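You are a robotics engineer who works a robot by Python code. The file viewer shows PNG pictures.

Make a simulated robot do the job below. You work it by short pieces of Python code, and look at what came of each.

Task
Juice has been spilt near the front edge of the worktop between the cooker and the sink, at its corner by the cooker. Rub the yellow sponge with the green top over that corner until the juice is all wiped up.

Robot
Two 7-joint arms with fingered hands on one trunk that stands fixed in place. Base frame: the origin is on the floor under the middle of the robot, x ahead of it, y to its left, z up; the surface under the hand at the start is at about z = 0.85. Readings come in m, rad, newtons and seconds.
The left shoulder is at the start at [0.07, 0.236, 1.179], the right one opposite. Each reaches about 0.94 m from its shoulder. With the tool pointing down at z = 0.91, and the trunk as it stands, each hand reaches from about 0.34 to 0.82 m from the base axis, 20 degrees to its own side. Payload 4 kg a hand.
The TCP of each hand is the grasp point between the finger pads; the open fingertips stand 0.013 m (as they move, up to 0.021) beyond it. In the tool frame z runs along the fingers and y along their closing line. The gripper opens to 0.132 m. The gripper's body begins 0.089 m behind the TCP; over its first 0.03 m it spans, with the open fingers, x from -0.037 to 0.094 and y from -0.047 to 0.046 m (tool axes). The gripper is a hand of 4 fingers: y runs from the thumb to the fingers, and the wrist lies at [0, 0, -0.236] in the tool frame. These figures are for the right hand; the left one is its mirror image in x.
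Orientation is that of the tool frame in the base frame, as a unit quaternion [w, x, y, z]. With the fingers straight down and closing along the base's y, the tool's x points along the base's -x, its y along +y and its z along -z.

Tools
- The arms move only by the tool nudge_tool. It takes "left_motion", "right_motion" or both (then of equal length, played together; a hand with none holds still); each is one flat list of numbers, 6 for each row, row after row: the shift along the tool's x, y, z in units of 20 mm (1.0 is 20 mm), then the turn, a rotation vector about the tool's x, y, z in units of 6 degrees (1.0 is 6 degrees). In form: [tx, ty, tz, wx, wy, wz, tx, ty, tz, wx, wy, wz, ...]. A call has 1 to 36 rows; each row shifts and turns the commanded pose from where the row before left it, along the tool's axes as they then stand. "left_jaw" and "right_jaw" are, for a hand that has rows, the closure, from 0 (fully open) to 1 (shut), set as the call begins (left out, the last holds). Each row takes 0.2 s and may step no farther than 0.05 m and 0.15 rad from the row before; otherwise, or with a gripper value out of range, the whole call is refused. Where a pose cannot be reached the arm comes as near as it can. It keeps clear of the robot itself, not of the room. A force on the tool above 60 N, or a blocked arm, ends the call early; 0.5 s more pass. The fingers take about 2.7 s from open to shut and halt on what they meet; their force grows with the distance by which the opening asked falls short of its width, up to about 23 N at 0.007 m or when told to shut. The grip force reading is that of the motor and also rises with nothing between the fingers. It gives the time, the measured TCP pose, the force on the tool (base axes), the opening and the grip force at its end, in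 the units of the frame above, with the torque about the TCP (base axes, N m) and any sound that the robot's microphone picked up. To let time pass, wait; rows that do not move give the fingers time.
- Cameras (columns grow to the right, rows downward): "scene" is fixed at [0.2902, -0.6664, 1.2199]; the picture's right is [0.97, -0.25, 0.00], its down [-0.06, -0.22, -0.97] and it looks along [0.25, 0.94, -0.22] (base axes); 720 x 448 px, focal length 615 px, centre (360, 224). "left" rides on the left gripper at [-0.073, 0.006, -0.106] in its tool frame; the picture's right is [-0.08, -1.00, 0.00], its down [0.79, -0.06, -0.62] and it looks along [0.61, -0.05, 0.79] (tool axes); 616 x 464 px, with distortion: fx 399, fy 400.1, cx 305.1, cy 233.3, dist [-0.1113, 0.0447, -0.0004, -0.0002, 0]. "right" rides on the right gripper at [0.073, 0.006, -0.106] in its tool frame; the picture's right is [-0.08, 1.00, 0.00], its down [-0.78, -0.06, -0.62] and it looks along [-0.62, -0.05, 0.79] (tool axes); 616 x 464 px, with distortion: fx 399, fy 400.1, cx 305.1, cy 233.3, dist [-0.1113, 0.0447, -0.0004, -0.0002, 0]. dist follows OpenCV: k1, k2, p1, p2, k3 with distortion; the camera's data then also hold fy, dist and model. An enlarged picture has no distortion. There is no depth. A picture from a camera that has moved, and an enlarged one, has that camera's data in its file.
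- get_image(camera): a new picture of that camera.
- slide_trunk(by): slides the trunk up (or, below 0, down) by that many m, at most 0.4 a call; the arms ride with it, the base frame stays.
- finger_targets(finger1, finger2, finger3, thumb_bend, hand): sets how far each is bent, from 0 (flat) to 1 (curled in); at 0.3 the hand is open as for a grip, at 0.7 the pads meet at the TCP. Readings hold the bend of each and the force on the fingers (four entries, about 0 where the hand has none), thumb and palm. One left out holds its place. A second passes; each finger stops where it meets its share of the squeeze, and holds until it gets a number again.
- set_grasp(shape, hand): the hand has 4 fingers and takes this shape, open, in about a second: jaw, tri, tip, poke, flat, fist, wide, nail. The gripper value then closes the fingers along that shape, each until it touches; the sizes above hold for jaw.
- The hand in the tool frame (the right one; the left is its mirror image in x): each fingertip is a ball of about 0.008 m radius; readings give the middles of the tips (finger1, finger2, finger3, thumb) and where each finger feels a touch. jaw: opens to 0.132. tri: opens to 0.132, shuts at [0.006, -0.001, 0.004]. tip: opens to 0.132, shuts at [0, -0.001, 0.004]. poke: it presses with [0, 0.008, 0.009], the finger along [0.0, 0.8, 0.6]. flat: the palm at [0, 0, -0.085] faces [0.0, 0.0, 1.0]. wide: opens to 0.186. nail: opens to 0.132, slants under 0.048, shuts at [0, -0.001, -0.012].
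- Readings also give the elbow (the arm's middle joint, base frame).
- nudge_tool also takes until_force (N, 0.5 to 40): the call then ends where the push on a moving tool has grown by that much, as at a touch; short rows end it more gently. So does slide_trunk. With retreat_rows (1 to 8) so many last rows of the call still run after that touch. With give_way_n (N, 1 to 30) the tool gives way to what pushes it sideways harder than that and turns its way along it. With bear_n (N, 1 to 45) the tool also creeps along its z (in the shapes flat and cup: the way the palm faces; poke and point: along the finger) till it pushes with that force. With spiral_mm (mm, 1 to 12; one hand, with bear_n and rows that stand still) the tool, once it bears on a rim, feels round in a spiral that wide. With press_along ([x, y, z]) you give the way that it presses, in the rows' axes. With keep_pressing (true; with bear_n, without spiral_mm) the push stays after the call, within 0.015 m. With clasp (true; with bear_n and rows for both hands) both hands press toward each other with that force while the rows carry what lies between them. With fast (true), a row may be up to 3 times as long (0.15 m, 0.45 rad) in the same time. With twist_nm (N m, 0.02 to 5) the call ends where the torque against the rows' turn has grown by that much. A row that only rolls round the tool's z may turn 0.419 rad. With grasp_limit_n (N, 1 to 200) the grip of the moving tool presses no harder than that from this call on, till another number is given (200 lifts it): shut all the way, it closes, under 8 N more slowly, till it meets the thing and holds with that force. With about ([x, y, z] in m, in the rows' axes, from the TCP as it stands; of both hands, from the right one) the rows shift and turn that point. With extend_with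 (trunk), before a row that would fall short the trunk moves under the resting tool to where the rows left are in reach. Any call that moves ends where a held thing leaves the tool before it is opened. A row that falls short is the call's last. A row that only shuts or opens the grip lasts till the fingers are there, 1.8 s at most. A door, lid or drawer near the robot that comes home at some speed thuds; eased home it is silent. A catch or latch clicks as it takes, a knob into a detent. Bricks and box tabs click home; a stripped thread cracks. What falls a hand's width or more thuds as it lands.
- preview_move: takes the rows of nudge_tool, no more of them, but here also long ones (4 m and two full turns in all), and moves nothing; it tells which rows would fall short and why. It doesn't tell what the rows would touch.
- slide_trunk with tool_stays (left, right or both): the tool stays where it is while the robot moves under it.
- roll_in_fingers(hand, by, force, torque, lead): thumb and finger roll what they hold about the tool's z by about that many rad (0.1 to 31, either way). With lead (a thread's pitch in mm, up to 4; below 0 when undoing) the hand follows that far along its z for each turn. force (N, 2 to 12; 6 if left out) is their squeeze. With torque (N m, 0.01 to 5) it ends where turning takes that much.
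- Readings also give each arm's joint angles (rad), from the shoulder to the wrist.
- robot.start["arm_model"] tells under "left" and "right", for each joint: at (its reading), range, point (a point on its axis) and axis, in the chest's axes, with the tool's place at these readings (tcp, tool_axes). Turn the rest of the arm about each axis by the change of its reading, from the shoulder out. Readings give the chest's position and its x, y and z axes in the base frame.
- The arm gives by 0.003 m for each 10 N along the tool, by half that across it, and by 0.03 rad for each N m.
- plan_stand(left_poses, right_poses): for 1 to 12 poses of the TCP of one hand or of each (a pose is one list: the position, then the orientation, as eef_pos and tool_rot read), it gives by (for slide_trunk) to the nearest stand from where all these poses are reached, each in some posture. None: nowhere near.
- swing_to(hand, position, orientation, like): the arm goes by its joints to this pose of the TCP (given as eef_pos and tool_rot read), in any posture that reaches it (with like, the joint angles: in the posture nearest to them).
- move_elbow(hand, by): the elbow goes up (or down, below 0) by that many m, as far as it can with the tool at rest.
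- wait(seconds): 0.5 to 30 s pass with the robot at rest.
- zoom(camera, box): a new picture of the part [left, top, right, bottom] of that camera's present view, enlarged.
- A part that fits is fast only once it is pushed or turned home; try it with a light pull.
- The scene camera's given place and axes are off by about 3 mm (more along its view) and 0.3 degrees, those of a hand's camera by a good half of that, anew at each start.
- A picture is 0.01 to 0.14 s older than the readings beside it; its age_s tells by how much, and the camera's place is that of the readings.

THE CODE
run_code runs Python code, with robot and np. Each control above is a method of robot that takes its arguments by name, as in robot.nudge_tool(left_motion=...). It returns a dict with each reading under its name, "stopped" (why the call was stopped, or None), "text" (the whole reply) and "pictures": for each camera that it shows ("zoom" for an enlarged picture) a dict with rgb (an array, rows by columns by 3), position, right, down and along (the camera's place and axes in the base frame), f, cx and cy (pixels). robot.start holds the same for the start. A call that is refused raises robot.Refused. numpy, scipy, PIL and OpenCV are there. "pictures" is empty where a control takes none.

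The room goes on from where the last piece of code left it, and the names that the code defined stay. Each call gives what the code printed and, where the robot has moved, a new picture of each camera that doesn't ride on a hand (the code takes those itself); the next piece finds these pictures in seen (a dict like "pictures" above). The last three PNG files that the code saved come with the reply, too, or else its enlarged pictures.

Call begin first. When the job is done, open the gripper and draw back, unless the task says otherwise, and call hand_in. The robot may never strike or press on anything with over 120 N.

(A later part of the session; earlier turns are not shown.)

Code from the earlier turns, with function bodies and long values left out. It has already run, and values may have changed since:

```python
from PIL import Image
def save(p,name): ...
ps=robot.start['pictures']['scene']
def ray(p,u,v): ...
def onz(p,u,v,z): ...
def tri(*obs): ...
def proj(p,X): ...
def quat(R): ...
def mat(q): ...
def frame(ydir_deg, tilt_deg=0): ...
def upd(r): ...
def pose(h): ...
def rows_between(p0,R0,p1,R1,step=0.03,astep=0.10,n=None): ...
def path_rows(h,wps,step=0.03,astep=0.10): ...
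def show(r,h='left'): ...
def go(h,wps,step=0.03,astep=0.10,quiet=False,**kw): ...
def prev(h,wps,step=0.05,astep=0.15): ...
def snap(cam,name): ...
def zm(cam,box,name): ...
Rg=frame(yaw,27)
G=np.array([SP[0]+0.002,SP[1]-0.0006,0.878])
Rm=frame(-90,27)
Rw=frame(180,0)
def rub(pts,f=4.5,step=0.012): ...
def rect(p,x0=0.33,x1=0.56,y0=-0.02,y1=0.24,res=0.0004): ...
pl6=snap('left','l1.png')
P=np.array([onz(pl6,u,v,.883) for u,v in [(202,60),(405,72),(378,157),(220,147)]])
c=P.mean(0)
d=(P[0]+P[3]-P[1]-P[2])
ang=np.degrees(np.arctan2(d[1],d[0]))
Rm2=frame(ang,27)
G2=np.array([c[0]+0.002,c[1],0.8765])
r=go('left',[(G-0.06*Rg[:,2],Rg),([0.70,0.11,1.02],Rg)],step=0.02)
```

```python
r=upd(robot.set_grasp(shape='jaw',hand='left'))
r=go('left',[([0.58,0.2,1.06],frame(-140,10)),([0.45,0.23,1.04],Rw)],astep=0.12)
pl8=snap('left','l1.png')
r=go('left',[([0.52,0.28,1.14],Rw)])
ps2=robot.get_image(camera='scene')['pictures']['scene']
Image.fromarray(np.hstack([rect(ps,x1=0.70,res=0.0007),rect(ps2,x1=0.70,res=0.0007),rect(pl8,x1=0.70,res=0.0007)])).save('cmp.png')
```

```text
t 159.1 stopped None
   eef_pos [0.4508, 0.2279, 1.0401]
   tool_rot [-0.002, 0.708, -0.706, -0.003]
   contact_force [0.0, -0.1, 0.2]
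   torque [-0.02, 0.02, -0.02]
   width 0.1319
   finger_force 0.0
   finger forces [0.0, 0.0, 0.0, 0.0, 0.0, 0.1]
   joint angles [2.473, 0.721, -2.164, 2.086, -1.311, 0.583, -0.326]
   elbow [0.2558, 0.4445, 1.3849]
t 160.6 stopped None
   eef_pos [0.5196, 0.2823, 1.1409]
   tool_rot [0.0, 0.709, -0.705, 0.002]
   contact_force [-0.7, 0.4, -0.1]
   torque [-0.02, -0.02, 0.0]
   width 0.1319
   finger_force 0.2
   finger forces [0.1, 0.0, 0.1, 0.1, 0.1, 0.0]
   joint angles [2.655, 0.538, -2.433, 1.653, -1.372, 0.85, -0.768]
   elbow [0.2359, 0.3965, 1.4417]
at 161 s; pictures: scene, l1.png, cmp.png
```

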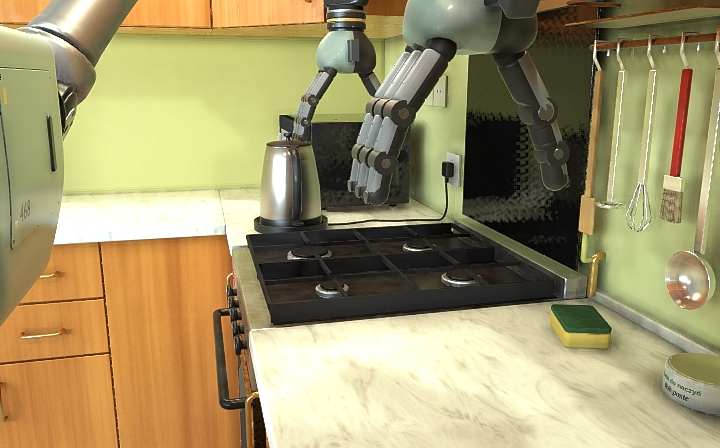

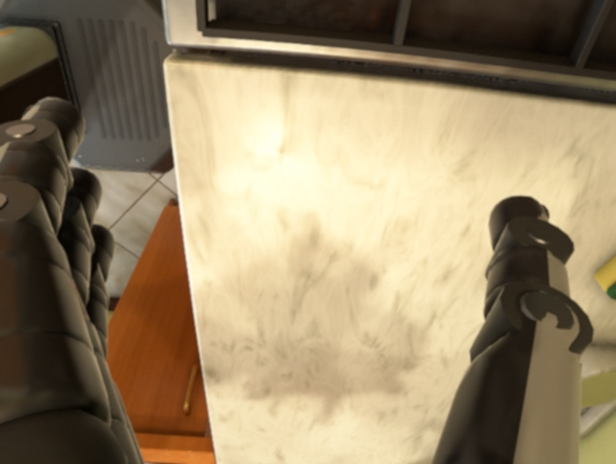

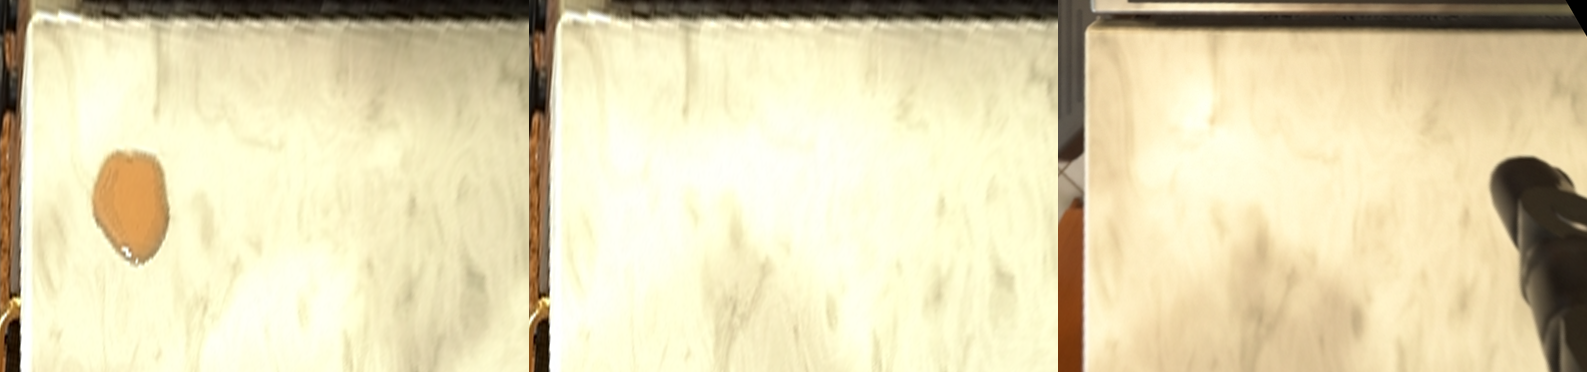

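Request:
hand_in()

```text
Handed in.
```

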